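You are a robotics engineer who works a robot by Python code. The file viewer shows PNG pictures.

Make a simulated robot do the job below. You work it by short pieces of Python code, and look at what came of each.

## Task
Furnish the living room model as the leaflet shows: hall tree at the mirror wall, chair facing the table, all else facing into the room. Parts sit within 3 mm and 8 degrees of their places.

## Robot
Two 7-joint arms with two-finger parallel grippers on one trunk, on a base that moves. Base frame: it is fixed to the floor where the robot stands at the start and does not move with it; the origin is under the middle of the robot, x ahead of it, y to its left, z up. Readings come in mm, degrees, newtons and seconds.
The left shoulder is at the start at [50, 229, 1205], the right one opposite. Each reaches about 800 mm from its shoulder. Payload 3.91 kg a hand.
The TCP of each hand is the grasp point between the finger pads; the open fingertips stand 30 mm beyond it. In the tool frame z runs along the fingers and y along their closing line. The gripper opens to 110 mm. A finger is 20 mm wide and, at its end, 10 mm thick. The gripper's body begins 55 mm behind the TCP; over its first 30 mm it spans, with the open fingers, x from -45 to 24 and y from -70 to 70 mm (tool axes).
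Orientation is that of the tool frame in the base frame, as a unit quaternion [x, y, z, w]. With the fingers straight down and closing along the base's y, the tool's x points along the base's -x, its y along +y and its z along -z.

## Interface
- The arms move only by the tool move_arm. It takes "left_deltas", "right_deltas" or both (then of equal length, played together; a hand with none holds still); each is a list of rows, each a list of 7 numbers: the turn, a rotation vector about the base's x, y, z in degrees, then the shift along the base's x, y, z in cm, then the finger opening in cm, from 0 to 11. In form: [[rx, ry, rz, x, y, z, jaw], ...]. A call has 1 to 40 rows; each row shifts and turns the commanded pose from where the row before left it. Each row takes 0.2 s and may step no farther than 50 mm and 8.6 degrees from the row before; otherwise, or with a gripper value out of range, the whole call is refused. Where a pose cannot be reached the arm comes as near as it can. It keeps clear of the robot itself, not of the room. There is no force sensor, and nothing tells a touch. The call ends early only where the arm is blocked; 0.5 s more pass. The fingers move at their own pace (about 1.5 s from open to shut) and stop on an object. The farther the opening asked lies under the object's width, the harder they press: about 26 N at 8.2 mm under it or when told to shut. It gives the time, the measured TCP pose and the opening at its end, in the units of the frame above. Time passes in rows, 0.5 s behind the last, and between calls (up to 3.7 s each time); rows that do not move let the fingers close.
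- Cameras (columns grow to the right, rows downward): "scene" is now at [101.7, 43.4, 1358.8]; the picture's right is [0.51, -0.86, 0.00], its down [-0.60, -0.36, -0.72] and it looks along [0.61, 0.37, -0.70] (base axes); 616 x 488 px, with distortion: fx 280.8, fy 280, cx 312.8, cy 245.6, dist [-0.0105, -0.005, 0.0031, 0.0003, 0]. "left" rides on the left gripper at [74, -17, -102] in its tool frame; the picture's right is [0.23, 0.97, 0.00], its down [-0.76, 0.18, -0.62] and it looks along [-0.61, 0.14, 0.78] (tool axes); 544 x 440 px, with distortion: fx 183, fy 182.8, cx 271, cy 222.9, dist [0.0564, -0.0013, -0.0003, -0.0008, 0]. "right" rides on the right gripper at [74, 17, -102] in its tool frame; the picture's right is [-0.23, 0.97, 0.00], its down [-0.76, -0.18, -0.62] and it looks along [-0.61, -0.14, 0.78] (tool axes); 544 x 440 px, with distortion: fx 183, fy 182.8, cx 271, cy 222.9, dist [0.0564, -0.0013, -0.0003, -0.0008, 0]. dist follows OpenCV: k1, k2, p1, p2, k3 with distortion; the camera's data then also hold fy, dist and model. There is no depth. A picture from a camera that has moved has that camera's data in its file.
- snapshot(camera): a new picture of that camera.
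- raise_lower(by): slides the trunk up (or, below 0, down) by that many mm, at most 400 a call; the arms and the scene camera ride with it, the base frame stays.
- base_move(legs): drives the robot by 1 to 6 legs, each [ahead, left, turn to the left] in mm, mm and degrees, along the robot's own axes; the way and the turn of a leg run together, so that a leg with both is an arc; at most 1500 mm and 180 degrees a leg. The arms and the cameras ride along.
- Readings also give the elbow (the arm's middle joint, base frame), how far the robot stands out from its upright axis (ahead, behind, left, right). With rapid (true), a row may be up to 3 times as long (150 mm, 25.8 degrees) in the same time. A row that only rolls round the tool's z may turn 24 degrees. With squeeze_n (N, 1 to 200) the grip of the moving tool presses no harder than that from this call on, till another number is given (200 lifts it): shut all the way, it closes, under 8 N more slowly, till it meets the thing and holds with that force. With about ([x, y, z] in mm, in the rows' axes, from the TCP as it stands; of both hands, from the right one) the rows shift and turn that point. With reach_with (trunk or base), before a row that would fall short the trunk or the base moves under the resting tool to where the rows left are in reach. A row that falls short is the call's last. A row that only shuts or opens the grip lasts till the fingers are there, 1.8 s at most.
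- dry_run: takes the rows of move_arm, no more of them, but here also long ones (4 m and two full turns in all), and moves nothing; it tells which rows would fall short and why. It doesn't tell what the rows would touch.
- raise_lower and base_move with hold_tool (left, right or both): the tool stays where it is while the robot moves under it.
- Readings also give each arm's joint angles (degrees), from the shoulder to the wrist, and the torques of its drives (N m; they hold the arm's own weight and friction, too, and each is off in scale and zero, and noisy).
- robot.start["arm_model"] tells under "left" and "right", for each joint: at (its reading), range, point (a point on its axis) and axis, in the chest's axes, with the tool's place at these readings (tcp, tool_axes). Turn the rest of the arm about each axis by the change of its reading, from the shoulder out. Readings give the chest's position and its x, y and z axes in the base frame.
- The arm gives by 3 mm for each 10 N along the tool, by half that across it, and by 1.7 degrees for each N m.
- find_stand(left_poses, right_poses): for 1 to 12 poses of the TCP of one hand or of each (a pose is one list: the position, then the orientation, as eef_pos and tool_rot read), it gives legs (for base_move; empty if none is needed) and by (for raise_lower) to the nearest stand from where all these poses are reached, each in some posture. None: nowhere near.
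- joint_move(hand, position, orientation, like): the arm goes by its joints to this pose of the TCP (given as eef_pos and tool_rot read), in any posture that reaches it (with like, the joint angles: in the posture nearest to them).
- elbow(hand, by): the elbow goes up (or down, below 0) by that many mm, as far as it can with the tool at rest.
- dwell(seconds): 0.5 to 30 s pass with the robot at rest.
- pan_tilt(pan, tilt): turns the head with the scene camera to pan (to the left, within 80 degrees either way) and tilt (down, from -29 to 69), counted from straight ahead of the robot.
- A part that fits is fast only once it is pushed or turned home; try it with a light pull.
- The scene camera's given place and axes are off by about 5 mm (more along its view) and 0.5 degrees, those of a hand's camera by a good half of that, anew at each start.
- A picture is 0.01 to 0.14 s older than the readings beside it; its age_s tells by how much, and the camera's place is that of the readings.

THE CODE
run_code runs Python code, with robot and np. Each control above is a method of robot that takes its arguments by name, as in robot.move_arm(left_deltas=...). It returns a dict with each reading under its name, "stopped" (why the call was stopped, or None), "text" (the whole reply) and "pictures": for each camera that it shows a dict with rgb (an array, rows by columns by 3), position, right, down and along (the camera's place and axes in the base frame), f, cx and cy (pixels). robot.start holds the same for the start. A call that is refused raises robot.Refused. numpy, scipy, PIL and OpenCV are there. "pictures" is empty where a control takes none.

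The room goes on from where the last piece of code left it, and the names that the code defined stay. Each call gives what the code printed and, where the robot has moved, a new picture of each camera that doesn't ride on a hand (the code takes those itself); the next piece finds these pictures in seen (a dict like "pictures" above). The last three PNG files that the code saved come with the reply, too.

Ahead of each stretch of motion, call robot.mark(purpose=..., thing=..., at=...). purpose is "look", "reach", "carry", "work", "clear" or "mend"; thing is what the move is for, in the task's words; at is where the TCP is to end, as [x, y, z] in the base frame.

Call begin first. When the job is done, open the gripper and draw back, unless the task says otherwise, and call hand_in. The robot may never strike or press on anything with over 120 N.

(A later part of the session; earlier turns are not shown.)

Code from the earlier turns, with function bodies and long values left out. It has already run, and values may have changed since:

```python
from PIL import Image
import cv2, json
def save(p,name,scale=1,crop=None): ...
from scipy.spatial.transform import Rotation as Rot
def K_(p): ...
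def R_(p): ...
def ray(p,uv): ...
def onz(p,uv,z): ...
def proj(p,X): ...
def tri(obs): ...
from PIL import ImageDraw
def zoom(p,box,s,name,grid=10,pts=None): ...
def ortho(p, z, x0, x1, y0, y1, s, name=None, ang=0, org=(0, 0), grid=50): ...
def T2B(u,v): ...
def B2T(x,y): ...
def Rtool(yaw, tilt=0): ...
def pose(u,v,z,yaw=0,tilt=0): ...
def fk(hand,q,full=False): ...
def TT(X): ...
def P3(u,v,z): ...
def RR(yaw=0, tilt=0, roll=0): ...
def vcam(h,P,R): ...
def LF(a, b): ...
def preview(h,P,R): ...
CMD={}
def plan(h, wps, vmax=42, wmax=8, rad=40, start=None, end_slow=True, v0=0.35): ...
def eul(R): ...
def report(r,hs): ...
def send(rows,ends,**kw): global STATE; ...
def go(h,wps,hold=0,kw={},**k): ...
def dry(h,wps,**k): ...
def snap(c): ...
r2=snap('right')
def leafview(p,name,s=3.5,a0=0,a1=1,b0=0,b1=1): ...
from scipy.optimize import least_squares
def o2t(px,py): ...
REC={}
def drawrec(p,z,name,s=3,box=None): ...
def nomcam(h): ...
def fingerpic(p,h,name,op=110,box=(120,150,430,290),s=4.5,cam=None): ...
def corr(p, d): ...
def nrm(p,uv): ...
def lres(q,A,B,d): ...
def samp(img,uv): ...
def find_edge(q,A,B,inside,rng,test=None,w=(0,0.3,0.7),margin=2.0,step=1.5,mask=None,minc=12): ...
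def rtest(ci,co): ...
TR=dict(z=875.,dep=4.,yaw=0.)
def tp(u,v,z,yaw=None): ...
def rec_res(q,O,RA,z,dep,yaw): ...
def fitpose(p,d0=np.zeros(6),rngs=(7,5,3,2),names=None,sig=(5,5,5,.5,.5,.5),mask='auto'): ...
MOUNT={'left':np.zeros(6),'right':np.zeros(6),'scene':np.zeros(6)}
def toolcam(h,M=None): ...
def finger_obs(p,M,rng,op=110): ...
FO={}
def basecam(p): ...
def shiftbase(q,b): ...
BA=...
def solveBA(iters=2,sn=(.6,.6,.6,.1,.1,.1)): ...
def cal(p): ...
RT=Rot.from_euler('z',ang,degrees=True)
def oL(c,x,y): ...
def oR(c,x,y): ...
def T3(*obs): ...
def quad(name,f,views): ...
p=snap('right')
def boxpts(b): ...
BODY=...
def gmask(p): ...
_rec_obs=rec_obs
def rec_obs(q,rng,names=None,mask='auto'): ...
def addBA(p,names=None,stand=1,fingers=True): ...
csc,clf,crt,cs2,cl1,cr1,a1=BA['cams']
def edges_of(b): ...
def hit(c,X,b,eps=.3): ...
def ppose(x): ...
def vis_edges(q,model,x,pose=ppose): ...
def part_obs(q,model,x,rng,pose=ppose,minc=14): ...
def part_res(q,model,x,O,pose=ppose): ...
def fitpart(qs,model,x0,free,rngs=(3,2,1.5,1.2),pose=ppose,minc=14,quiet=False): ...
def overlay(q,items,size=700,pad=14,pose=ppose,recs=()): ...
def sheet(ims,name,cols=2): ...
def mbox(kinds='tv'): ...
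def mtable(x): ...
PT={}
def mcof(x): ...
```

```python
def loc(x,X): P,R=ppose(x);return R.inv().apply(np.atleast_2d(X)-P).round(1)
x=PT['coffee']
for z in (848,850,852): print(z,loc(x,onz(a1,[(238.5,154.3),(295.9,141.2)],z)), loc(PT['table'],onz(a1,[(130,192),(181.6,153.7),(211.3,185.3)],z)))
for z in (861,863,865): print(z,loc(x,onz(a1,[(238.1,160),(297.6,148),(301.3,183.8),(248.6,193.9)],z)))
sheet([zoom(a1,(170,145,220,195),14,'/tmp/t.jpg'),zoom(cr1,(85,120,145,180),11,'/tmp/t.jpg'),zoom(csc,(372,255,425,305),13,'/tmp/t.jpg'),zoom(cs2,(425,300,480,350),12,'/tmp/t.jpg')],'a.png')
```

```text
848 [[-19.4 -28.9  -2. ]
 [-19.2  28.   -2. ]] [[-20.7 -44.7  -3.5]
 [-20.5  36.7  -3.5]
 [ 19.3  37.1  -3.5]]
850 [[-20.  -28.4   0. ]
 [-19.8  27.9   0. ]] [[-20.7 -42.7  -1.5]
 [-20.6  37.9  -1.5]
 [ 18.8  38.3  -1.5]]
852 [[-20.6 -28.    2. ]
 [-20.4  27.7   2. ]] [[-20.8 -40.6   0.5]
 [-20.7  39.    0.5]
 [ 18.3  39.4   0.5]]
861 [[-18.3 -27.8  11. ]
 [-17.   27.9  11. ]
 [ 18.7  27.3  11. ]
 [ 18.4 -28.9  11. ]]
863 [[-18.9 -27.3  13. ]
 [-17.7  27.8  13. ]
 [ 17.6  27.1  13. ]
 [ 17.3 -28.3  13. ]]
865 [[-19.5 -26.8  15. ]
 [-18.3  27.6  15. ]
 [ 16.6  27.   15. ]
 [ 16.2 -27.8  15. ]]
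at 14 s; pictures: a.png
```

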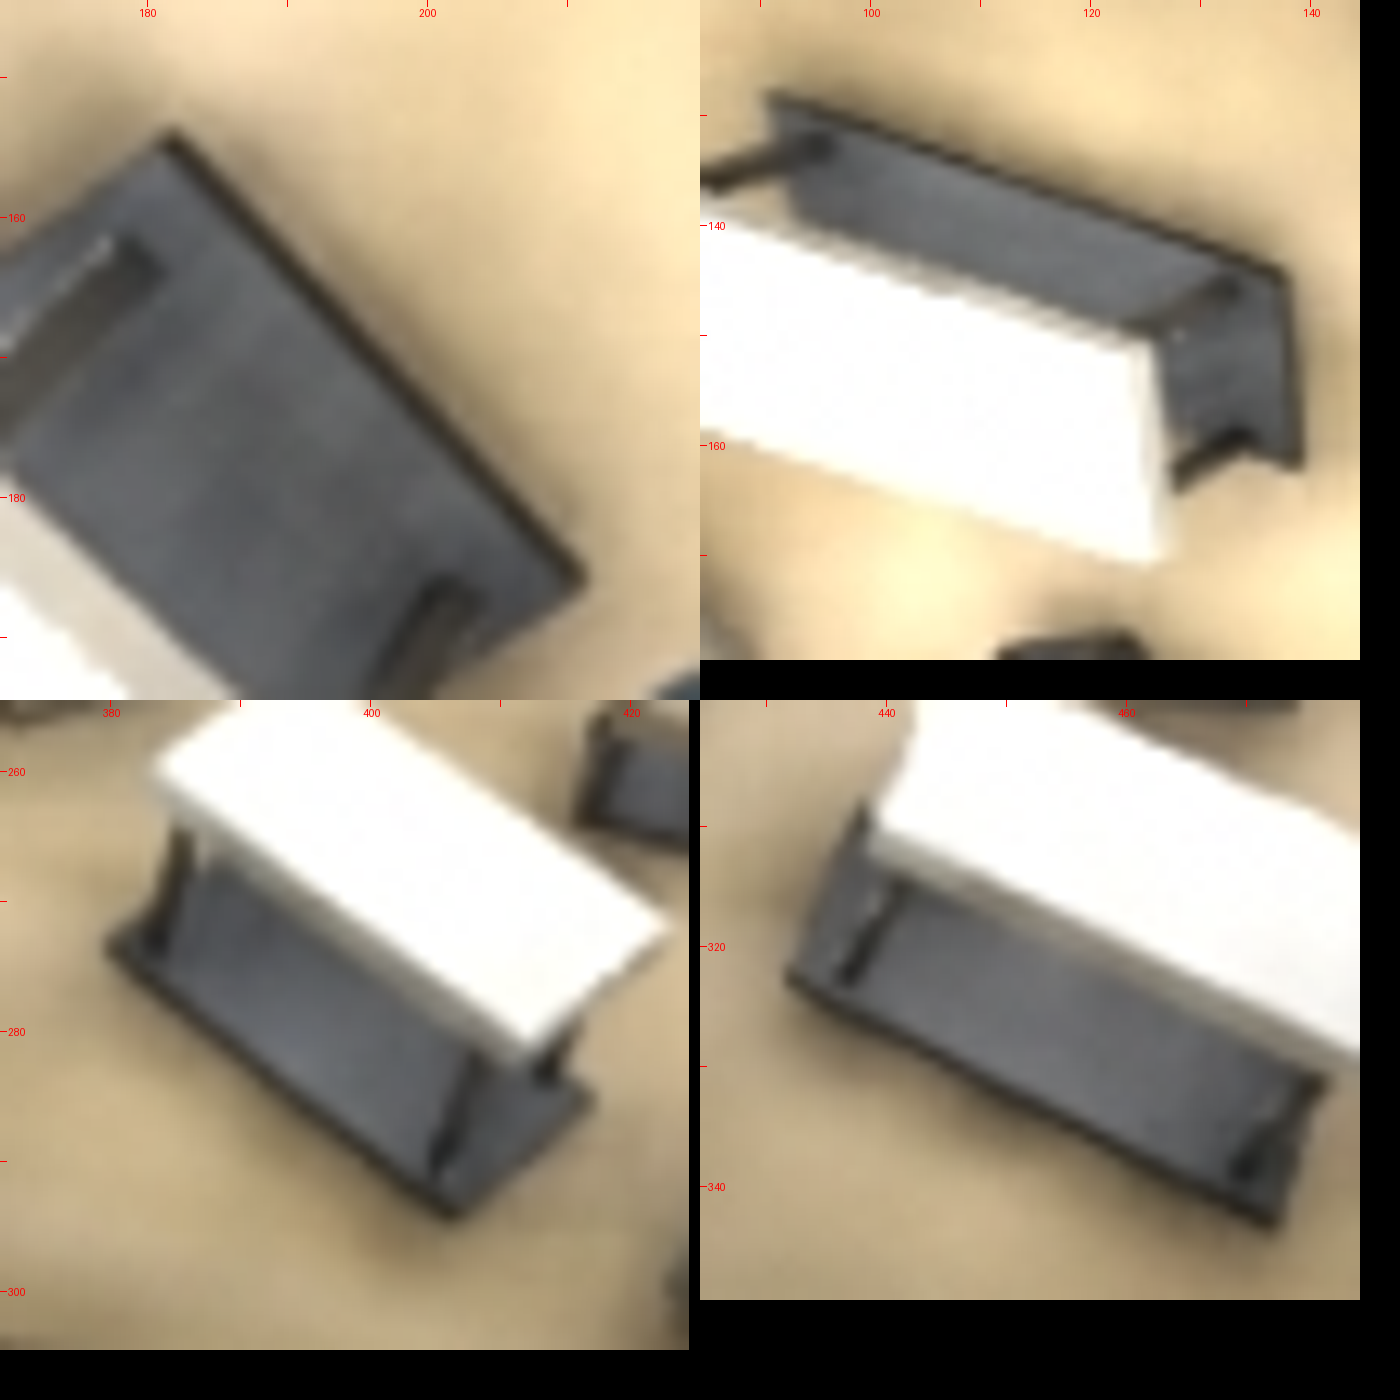

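```python
ZM=851.5
def tool_of(q):
    t=toolcam(q['cam']);R=Rot.from_matrix(R_(q).T@R_(t));return q['position']-R.apply(t['position']),R
ERR={'left':[],'right':[]}
def offs(q,log=True):
    h=q['cam'];P,R=tool_of(q);Pc,Rc=q['cmd'][:2];dP=P-Pc;dR=R*Rc.inv()
    print('true',TT(P),eul(R),'true-cmd',RT.inv().apply(dP).round(2),np.degrees(RT.inv().apply(dR.as_rotvec())).round(2))
    if log: ERR[h].append((TT(P),dP,dR))
    return dP,dR
def tocmd(P,R,off): return P-off[0],off[1].inv()*R
off=offs(a1)
x=PT['coffee'];P,R=ppose(x);c=TT(P+R.apply([-1.2,-.1,0]));x.update(u=c[0],v=c[1],z=ZM,H=12.7,D=35.8,W=54.8,D2=37.5,W2=55.7,t=4)
Pg,Rg=tocmd(P3(x['u'],x['v'],ZM+6+30),RR(x['yaw']),off)
robot.mark(purpose="reach",thing="coffee table",at=list(Pg))
go('right',[(Pg,Rg,66)],vmax=25)
def grip(h,n=10):
    return send({h:[[0,0,0,0,0,0,0]]},{h:[CMD[h][0],CMD[h][1],0.]},squeeze_n=n)
grip('right',10)
p=snap('right');a2=cal(p)
sheet([overlay(a2,[(mcof,x)],900,pad=25)],'a.png');offs(a2,False)
```

```text
true [643.4  -4.3 929. ] [-5.389e+01 -6.000e-02 -4.000e-02] true-cmd [ 0.4  -1.35  1.05] [0.03 0.07 0.11]
right cmd [641.3  -1.4 886.5] [-5.463e+01  6.000e-02  4.000e-02] | got [641.2  -3.1 886.5] [-5.434e+01  4.000e-02 -1.100e-01] open 66.1 q [75.4, 44.1, -93.2, 93.5, -101.5, 77.6, -75.9]
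t 15.3 chest z 1206.9 stopped: None
right cmd [641.3  -1.4 886.5] [-5.463e+01  6.000e-02  4.000e-02] | got [641.2  -3.2 886.5] [-5.434e+01  4.000e-02 -1.100e-01] open 55.7 q [75.4, 44.1, -93.1, 93.5, -101.5, 77.6, -75.9]
t 16.2 chest z 1206.9 stopped: None
true [641.4  -2.2 886.9] [-54.36   0.06  -0.08] true-cmd [ 0.05 -0.84  0.4 ] [-0.06  0.1   0.27]
at 16 s; pictures: scene, a.png
```

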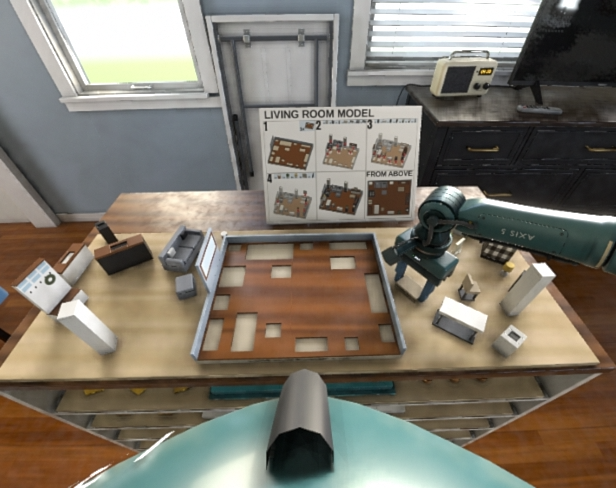

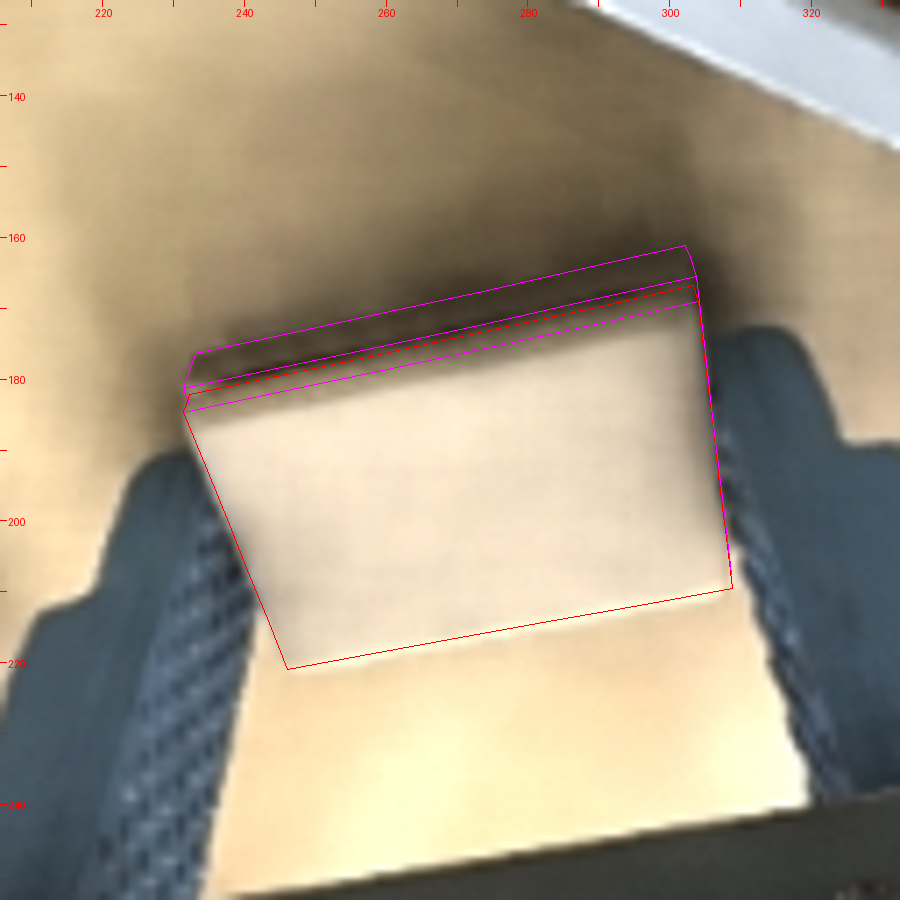

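```python
def rc(n): r=REC[n];return TT0(tp(r[:2].mean(),r[2:].mean(),TR['z']-TR['dep']))
def TT0(X): return RT.inv().apply(X)
c=rc('coffee');Pt,Rt=tocmd(P3(c[0],c[1],TR['z']+36+7),RR(TR['yaw']),off)
robot.mark(purpose="carry",thing="coffee table",at=list(Pt-[0,0,11]))
P0=CMD['right'][0]
go('right',[(P0+[0,0,66],None,0),(Pt+[0,0,42],Rt,0),(Pt,Rt,0)],rad=30)
p=snap('right')
zoom(p,(60,0,500,280),3,'a.png',grid=20);zoom(p,(205,130,335,245),9,'b.png')
```

```text
right cmd [710.6 139.1 909.3] [-0.03  0.07 -0.03] | got [709.6 138.4 910. ] [-0.01  0.21 -0.14] open 55.6 q [79.2, 16.3, -92.4, 68.2, -98.0, 81.1, -128.5]
t 19.0 chest z 1206.9 stopped: None
at 19 s; pictures: scene, a.png, b.png
```

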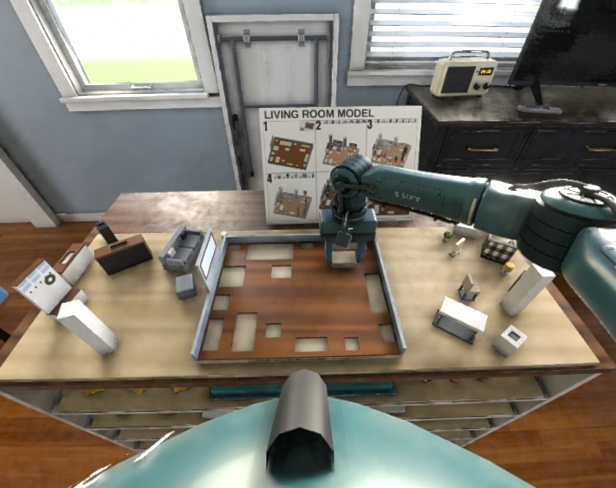

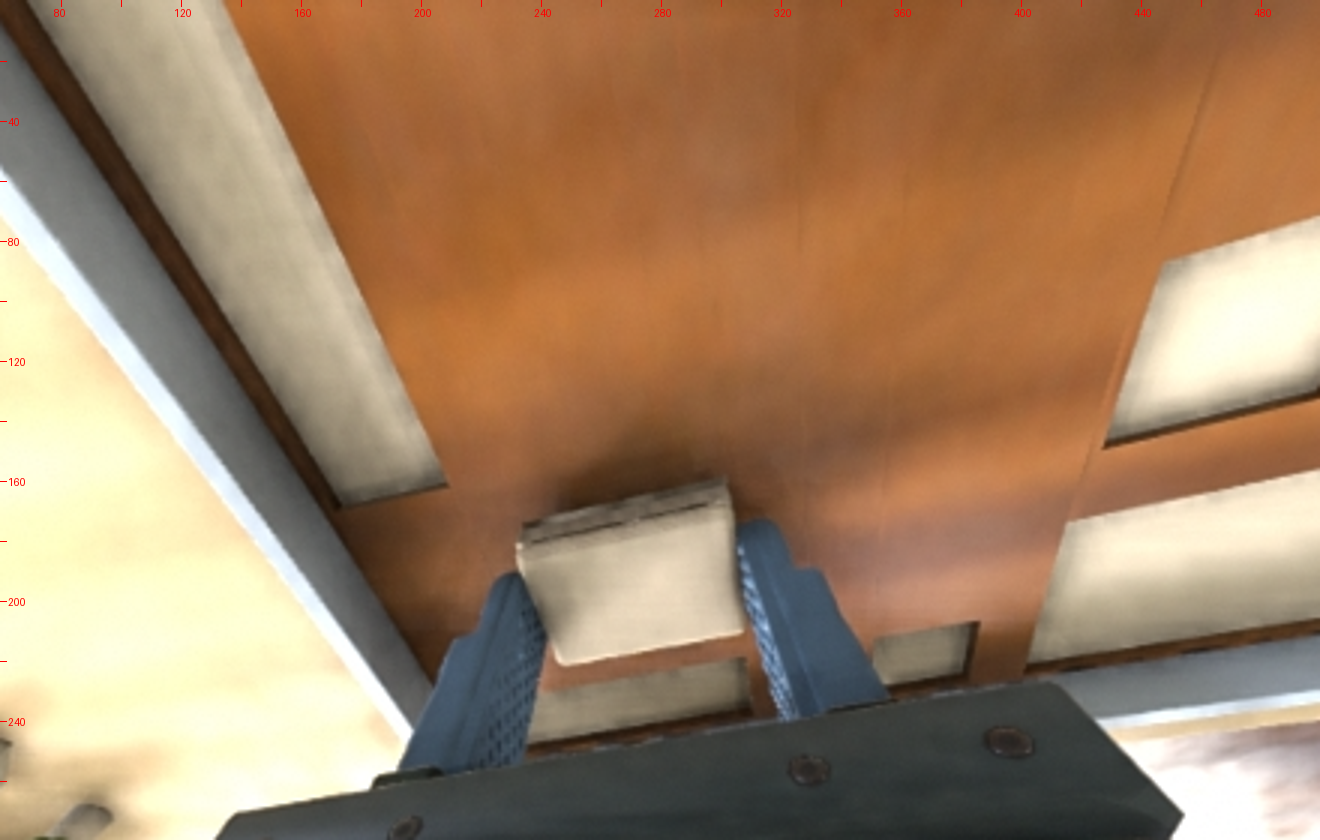

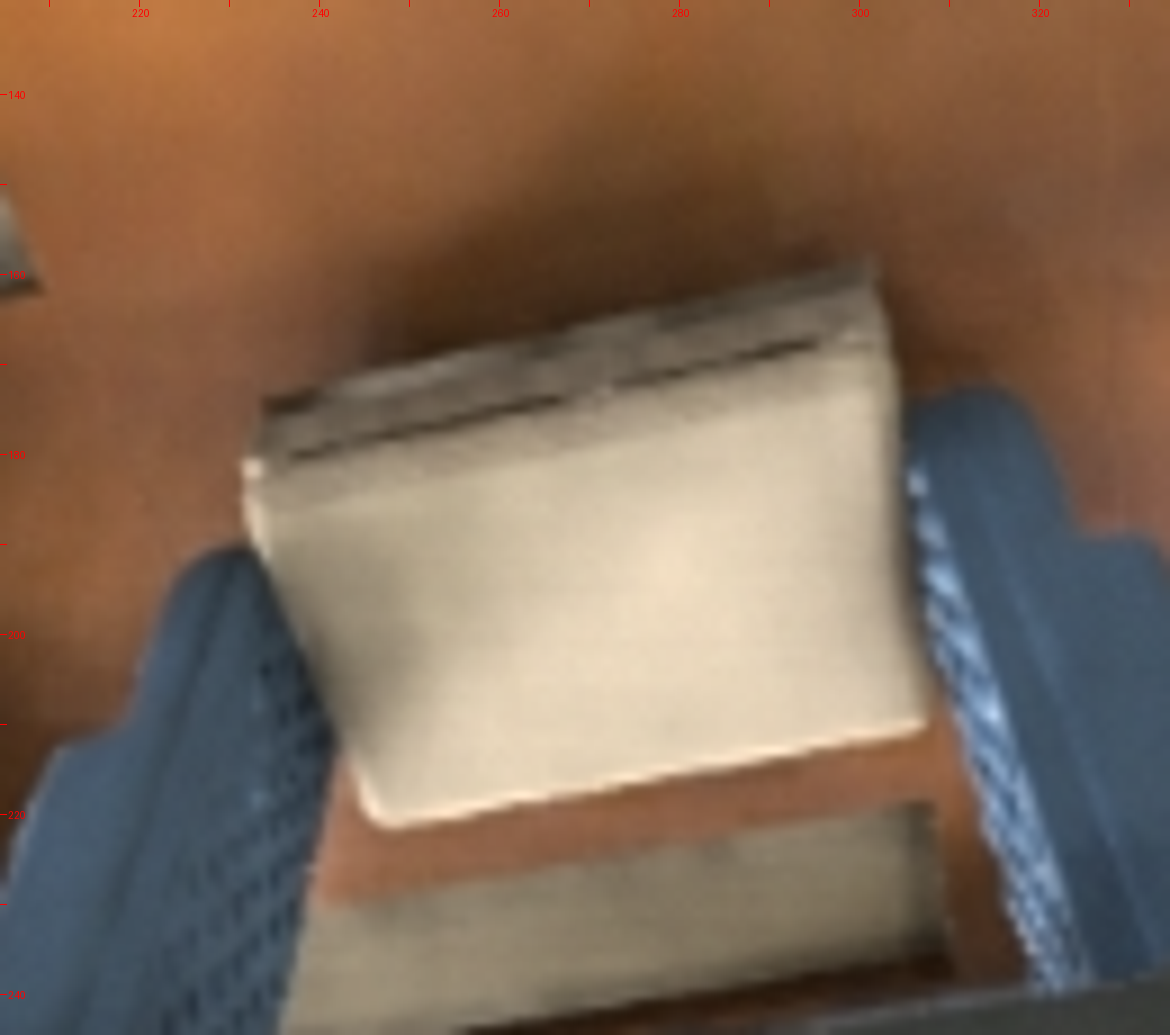

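```python
addBA(p,['tvstand','otto','sofa','bookR','sideboard'],fingers=False)
import io,contextlib
def quietBA(n=2):
    b=io.StringIO()
    with contextlib.redirect_stdout(b): solveBA(n)
    L=b.getvalue().split('\n');print('\n'.join(L[:3]+[l for l in L if l.startswith('b ')]+L[-17:-16]));return L
L=quietBA();print('\n'.join(L[-16:]))
a3=BA['cams'][-1];off=offs(a3)
Ptool,Rtool_=tool_of(a3);c=TT0(Ptool)
y=dict(PT['coffee']);y.update(u=c[0],v=c[1],z=c[2]-36,yaw=eul(Rtool_)[0])
def enh(q,lo=0,hi=160,g=.8):
    q=dict(q);q['rgb']=(np.clip((q['rgb'].astype(float)-lo)/(hi-lo),0,1)**g*255).astype(np.uint8);return q
sheet([overlay(a3,[(mcof,y)],800,pad=12,recs=['coffee']),zoom(enh(a2,20,170),(222,150,322,200),8,'/tmp/t.jpg'),zoom(enh(a1,20,170),(228,130,308,180),10,'/tmp/t.jpg'),zoom(enh(cr1,20,200),(150,160,195,200),17,'/tmp/t.jpg')],'a.png')
leafview(r2,'b.png',20,.55,.68,.17,.35)
```

```text
pre [-0.67 -0.57 -0.81  0.16 -0.02  0.04] 234 0.2
left [1.1  0.09 5.48 0.1  0.17 0.02]
right [-0.14  1.26 -0.88 -0.36 -0.07 -0.11]
scene [ 3.75 -1.52  1.46 -0.36  0.13  0.3 ]
b [ 0.02  0.44 -0.06] {'z': np.float64(867.2179426584556), 'dep': np.float64(4.387905899409736), 'yaw': np.float64(0.10055989821878587)}
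right 10 [-0.4  -0.41 -0.42  0.05 -0.04  0.01] 234 0.07
bookL [756.1 780.5 382.4 412.9] c 768.3 397.7 size 24.4 30.5
sofa [726.9 781.6 254.1 366.6] c 754.3 310.3 size 54.7 112.5
bookR [756.  781.2 205.8 237.2] c 768.6 221.5 size 25.2 31.4
sideboard [753.7 781.5  74.  165.6] c 767.6 119.8 size 27.7 91.6
coffee [692.1 731.1 109.1 166.3] c 711.6 137.7 size 39.1 57.2
otto [671.  708.2 257.3 302.1] c 689.6 279.7 size 37.1 44.9
arm [650.4 708.6 361.  414.2] c 679.5 387.6 size 58.3 53.3
side [593.7 630.2 384.7 414. ] c 612.0 399.4 size 36.5 29.3
hall [509.7 574.  386.  414.5] c 541.9 400.2 size 64.3 28.5
table [506.5 585.  321.6 362.5] c 545.8 342.0 size 78.5 40.8
chair [531.4 559.9 273.5 302.5] c 545.6 288.0 size 28.5 29.0
bench [502.3 528.9 187.1 245.4] c 515.6 216.3 size 26.6 58.3
pstand [502.3 526.5 130.5 154.5] c 514.4 142.5 size 24.3 24.0
endt [515.5 552.1  60.7  85.6] c 533.8 73.1 size 36.6 24.9
tvstand [577.1 678.3  60.8  94.2] c 627.7 77.5 size 101.2 33.4

true [709.7 138.3 909.9] [-0.01  0.17 -0.19] true-cmd [-0.89 -0.81  0.66] [-0.16 -0.11  0.02]
at 19 s; pictures: a.png, b.png
```

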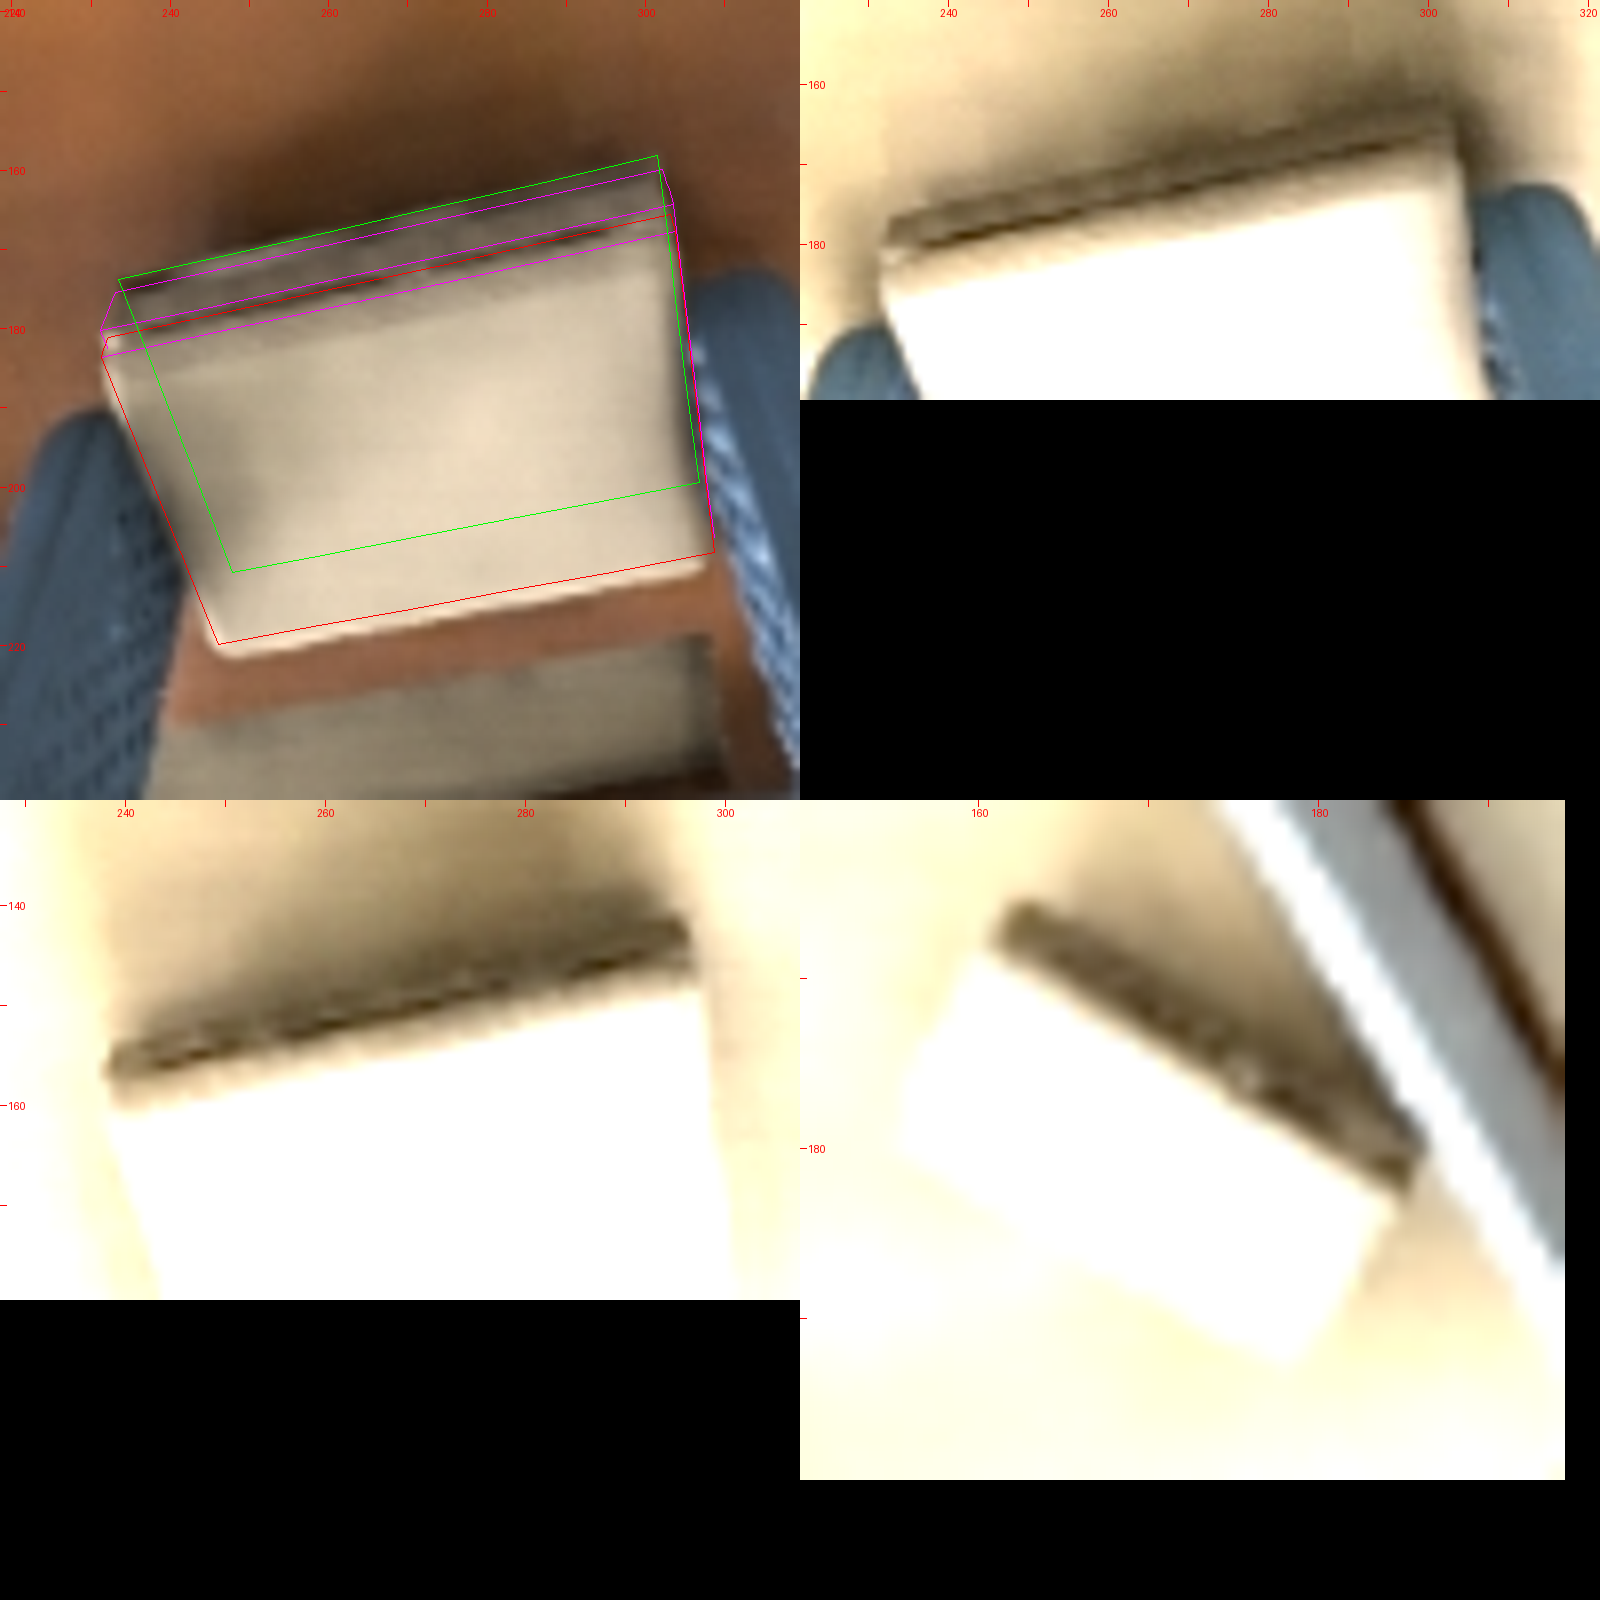

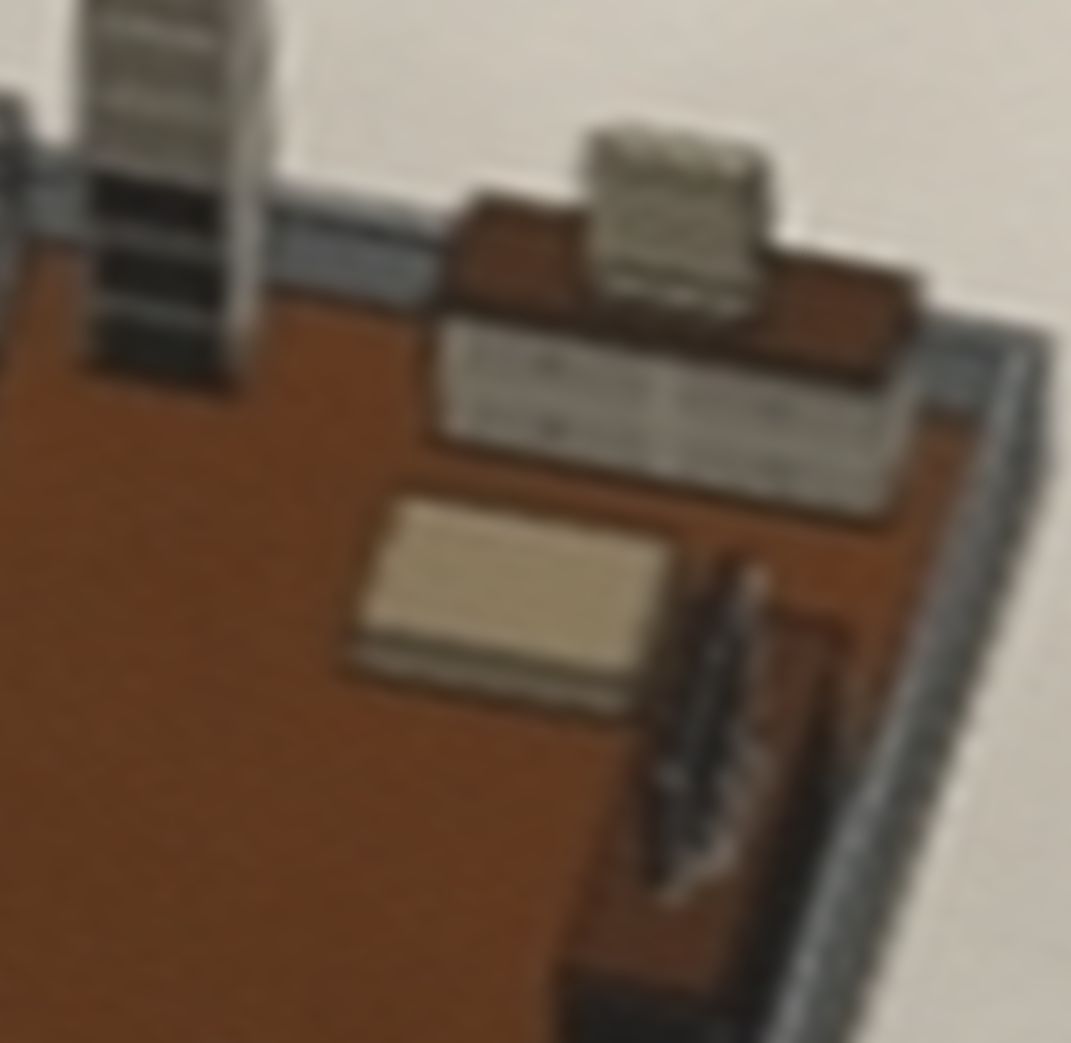

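```python
Pt,Rt=tocmd(P3(711.0,138.1,899.0),RR(TR['yaw']),off)
robot.mark(purpose="carry",thing="coffee table",at=list(Pt))
go('right',[(Pt+[0,0,6.5],Rt,0),(Pt,Rt,0)],vmax=5,rad=2)
p=snap('right')
def locate(p,names,sig=(.7,.7,.7,.12,.12,.12),xmask=None,quiet=False):
    b=cal(p);b['xmask']=xmask
    d,O,m=fitpose(b,rngs=(3,2,1.5),names=names,sig=sig)
    if not quiet: print('loc',d.round(2),len(O),round(m,2))
    return corr(b,d)
a4=locate(p,['tvstand','otto','sofa','bookR','sideboard']);offs(a4)
c=rc('coffee');y.update(u=c[0],v=c[1],z=c[2],yaw=TR['yaw'])
sheet([overlay(a4,[(mcof,y)],800,pad=12,recs=['coffee']),overlay(a4,[(mbox(''),dict(y,H=0.01,D=.1,W=.1))],800,pad=50)],'a.png')
```

```text
right cmd [711.9 138.9 898.3] [ 0.08 -0.11  0.16] | got [711.7 137.5 902.3] [-0.13 -0.2   0.26] open 55.6 q [78.2, 15.9, -92.5, 66.7, -98.0, 80.3, -129.5]
t 20.2 chest z 1207.0 stopped: None
loc [-0.59 -0.75  0.26  0.02 -0.07 -0.05] 212 0.09
true [710.8 137.5 901.1] [-0.06 -0.24  0.15] true-cmd [-1.1  -1.41  2.76] [-0.01  0.13 -0.14]
at 20 s; pictures: scene, a.png
```

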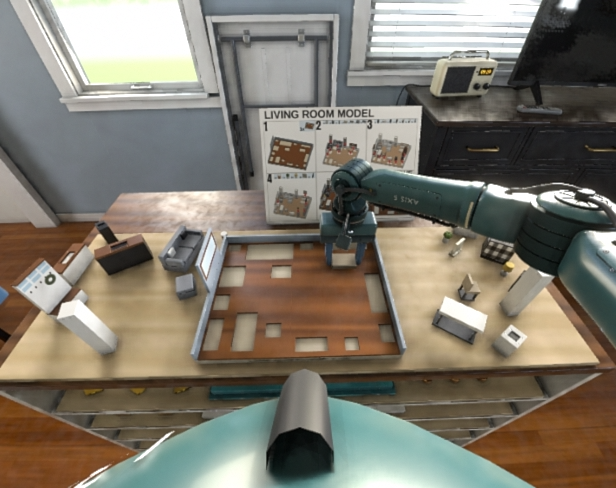

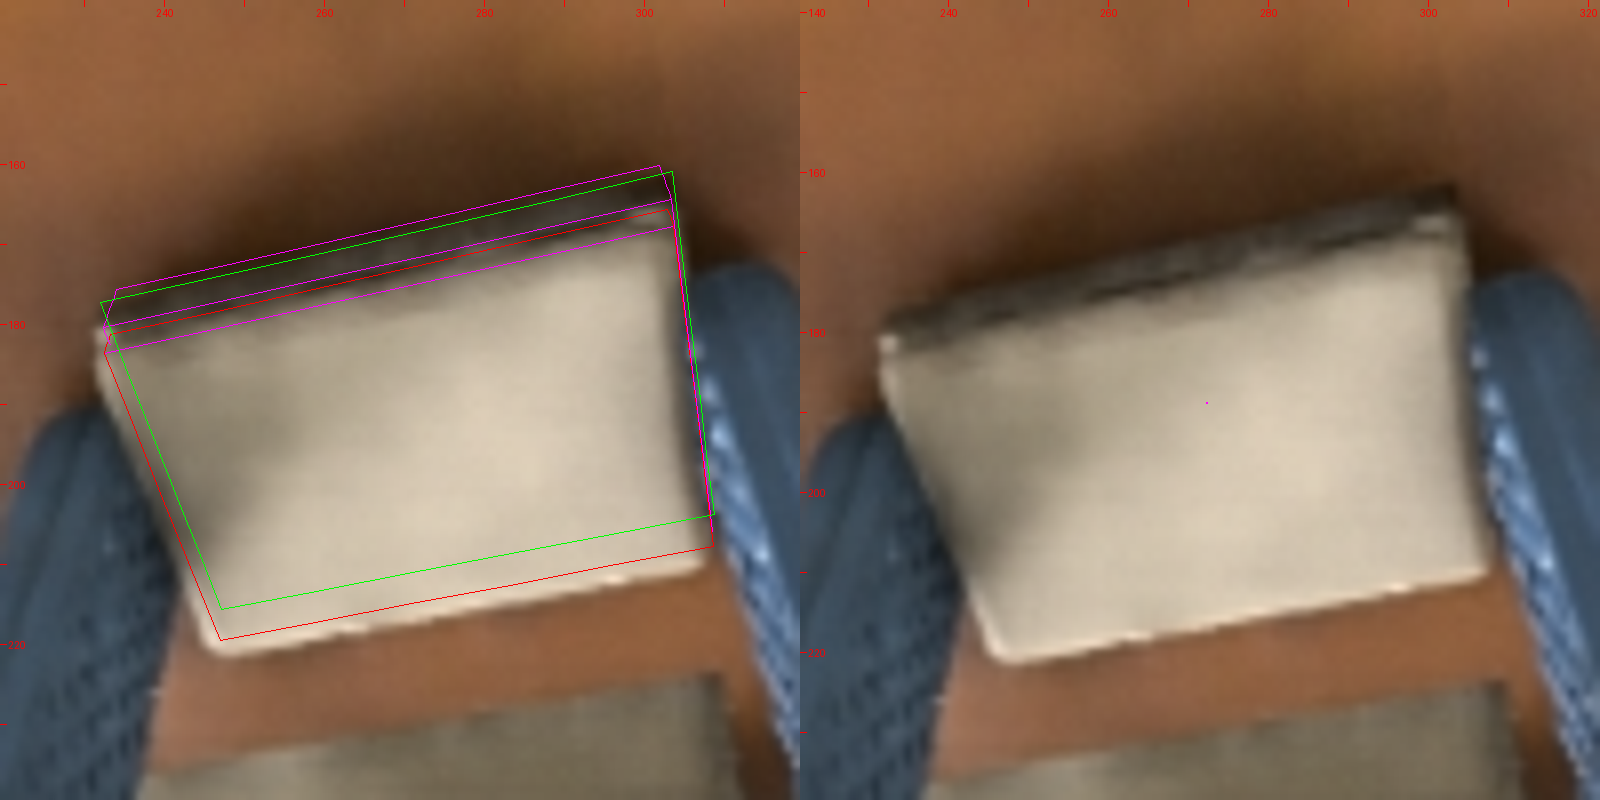

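```python
def release(h,op):
    return send({h:[[0,0,0,0,0,0,op/10]]},{h:[CMD[h][0],CMD[h][1],op]})
PT['bookR']=fitpart([csc,cs2,cr1,crt],mbox('tv'),dict(u=585,v=-193,z=850,yaw=-84.5,D=22,W=28,H=129),dict(u=3,v=3,yaw=3,D=2,W=2,H=3))
x=PT['bookR']
robot.mark(purpose="clear",thing="coffee table",at=list(CMD['right'][0]+[0,0,50]))
release('right',66)
Ph=P3(x['u'],x['v'],x['z']+x['H']+48)
robot.mark(purpose="reach",thing="bookcase",at=list(Ph-[0,0,73]))
go('right',[(CMD['right'][0]+[0,0,70],None,66),(P3(640,-60,1040),RR(-55),50),(Ph,RR(x['yaw']),50)],rad=40)
p=snap('right');b1=cal(p);s=snap('scene');sb1=cal(s)
zoom(p,(20,0,544,280),3,'a.png',grid=20)
sheet([overlay(q,[(mbox(),x)]) for q in [b1,cs2]]+[overlay(sb1,[(mcof,y)],recs=['coffee'])],'b.png')
```

```text
{'u': (587.7, 0.2), 'v': (-197.5, 0.2), 'yaw': (-86.6, 1.2), 'D': (24.4, 0.6), 'W': (30.3, 0.5), 'H': (129.8, 0.3)} [(57, 0.1), (54, 0.19), (60, 0.16), (36, 0.13)]
right cmd [711.9 138.9 898.3] [ 0.08 -0.11  0.16] | got [710.2 139.5 900.8] [0.1  0.02 0.11] open 64.8 q [78.3, 15.6, -92.6, 66.6, -98.1, 80.3, -129.3]
t 20.8 chest z 1206.7 stopped: None
right cmd [ 587.7 -197.5 1027.8] [-86.57  -0.     0.  ] | got [ 587.5 -200.  1027.7] [-8.622e+01 -7.000e-02  9.000e-02] open 49.7 q [88.0, 75.3, -85.3, 100.3, -89.9, 92.7, -70.0]
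t 24.3 chest z 1204.9 stopped: None
at 24 s; pictures: scene, a.png, b.png
```

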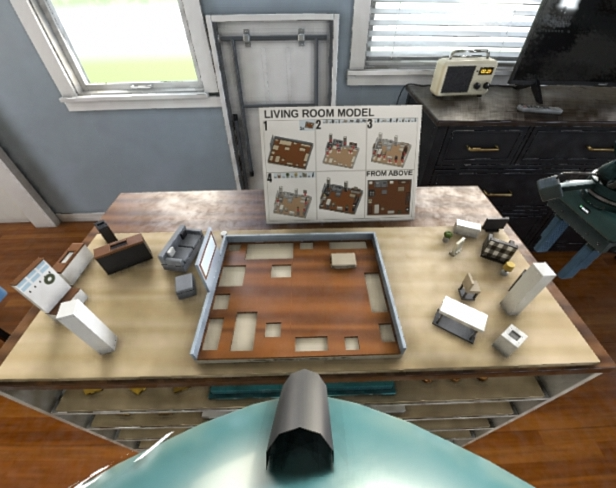

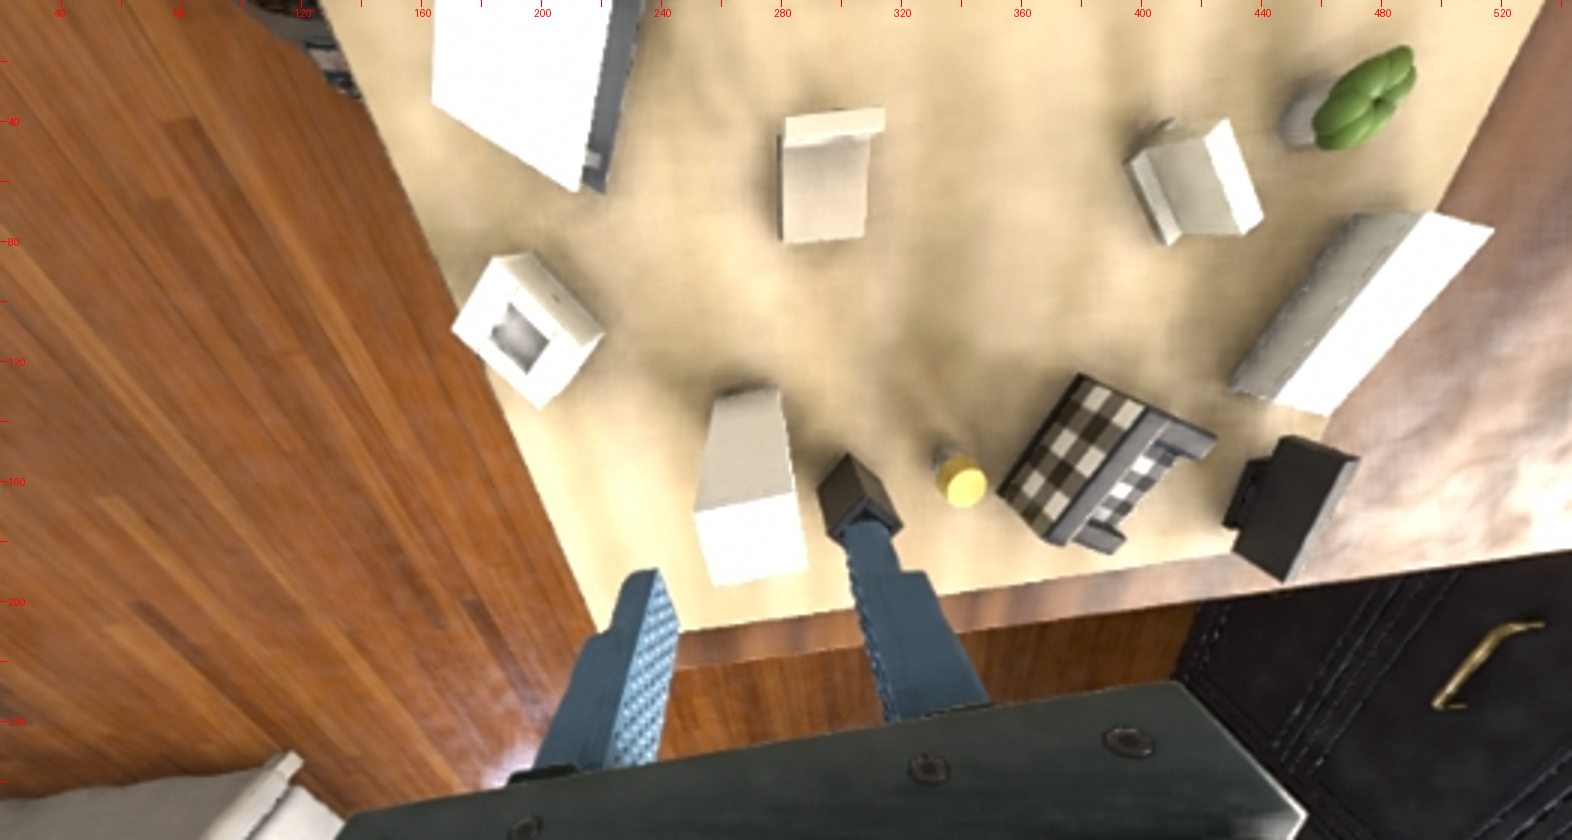

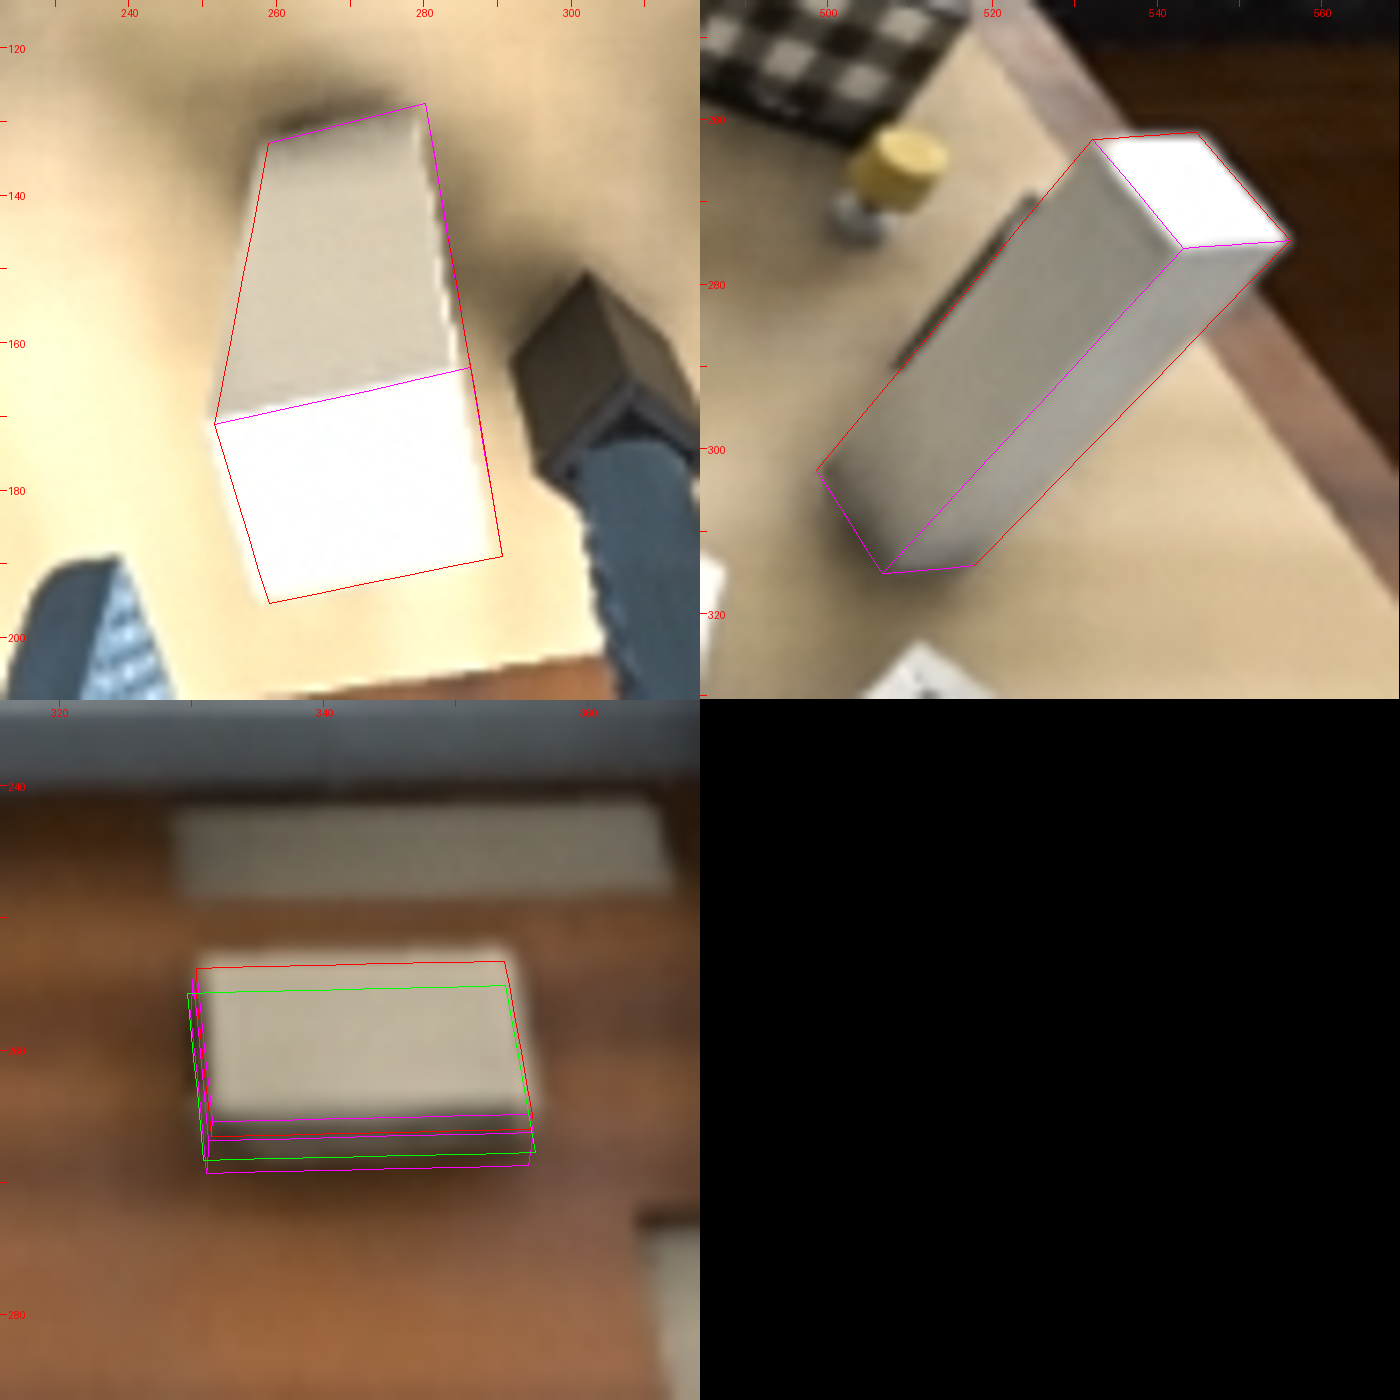

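```python
zoom(b1,(345,5,535,200),7,'a.png')
zoom(b1,(160,20,360,200),7,'b.png')
sheet([zoom(a3,(415,125,465,160),14,'/tmp/t.jpg'),zoom(a3,(345,195,415,235),10,'/tmp/t.jpg'),zoom(a1,(445,35,500,85),12,'/tmp/t.jpg'),zoom(a3,(160,145,220,180),11,'/tmp/t.jpg')],'c.png')
```

```text
at 24 s; pictures: a.png, b.png, c.png
```

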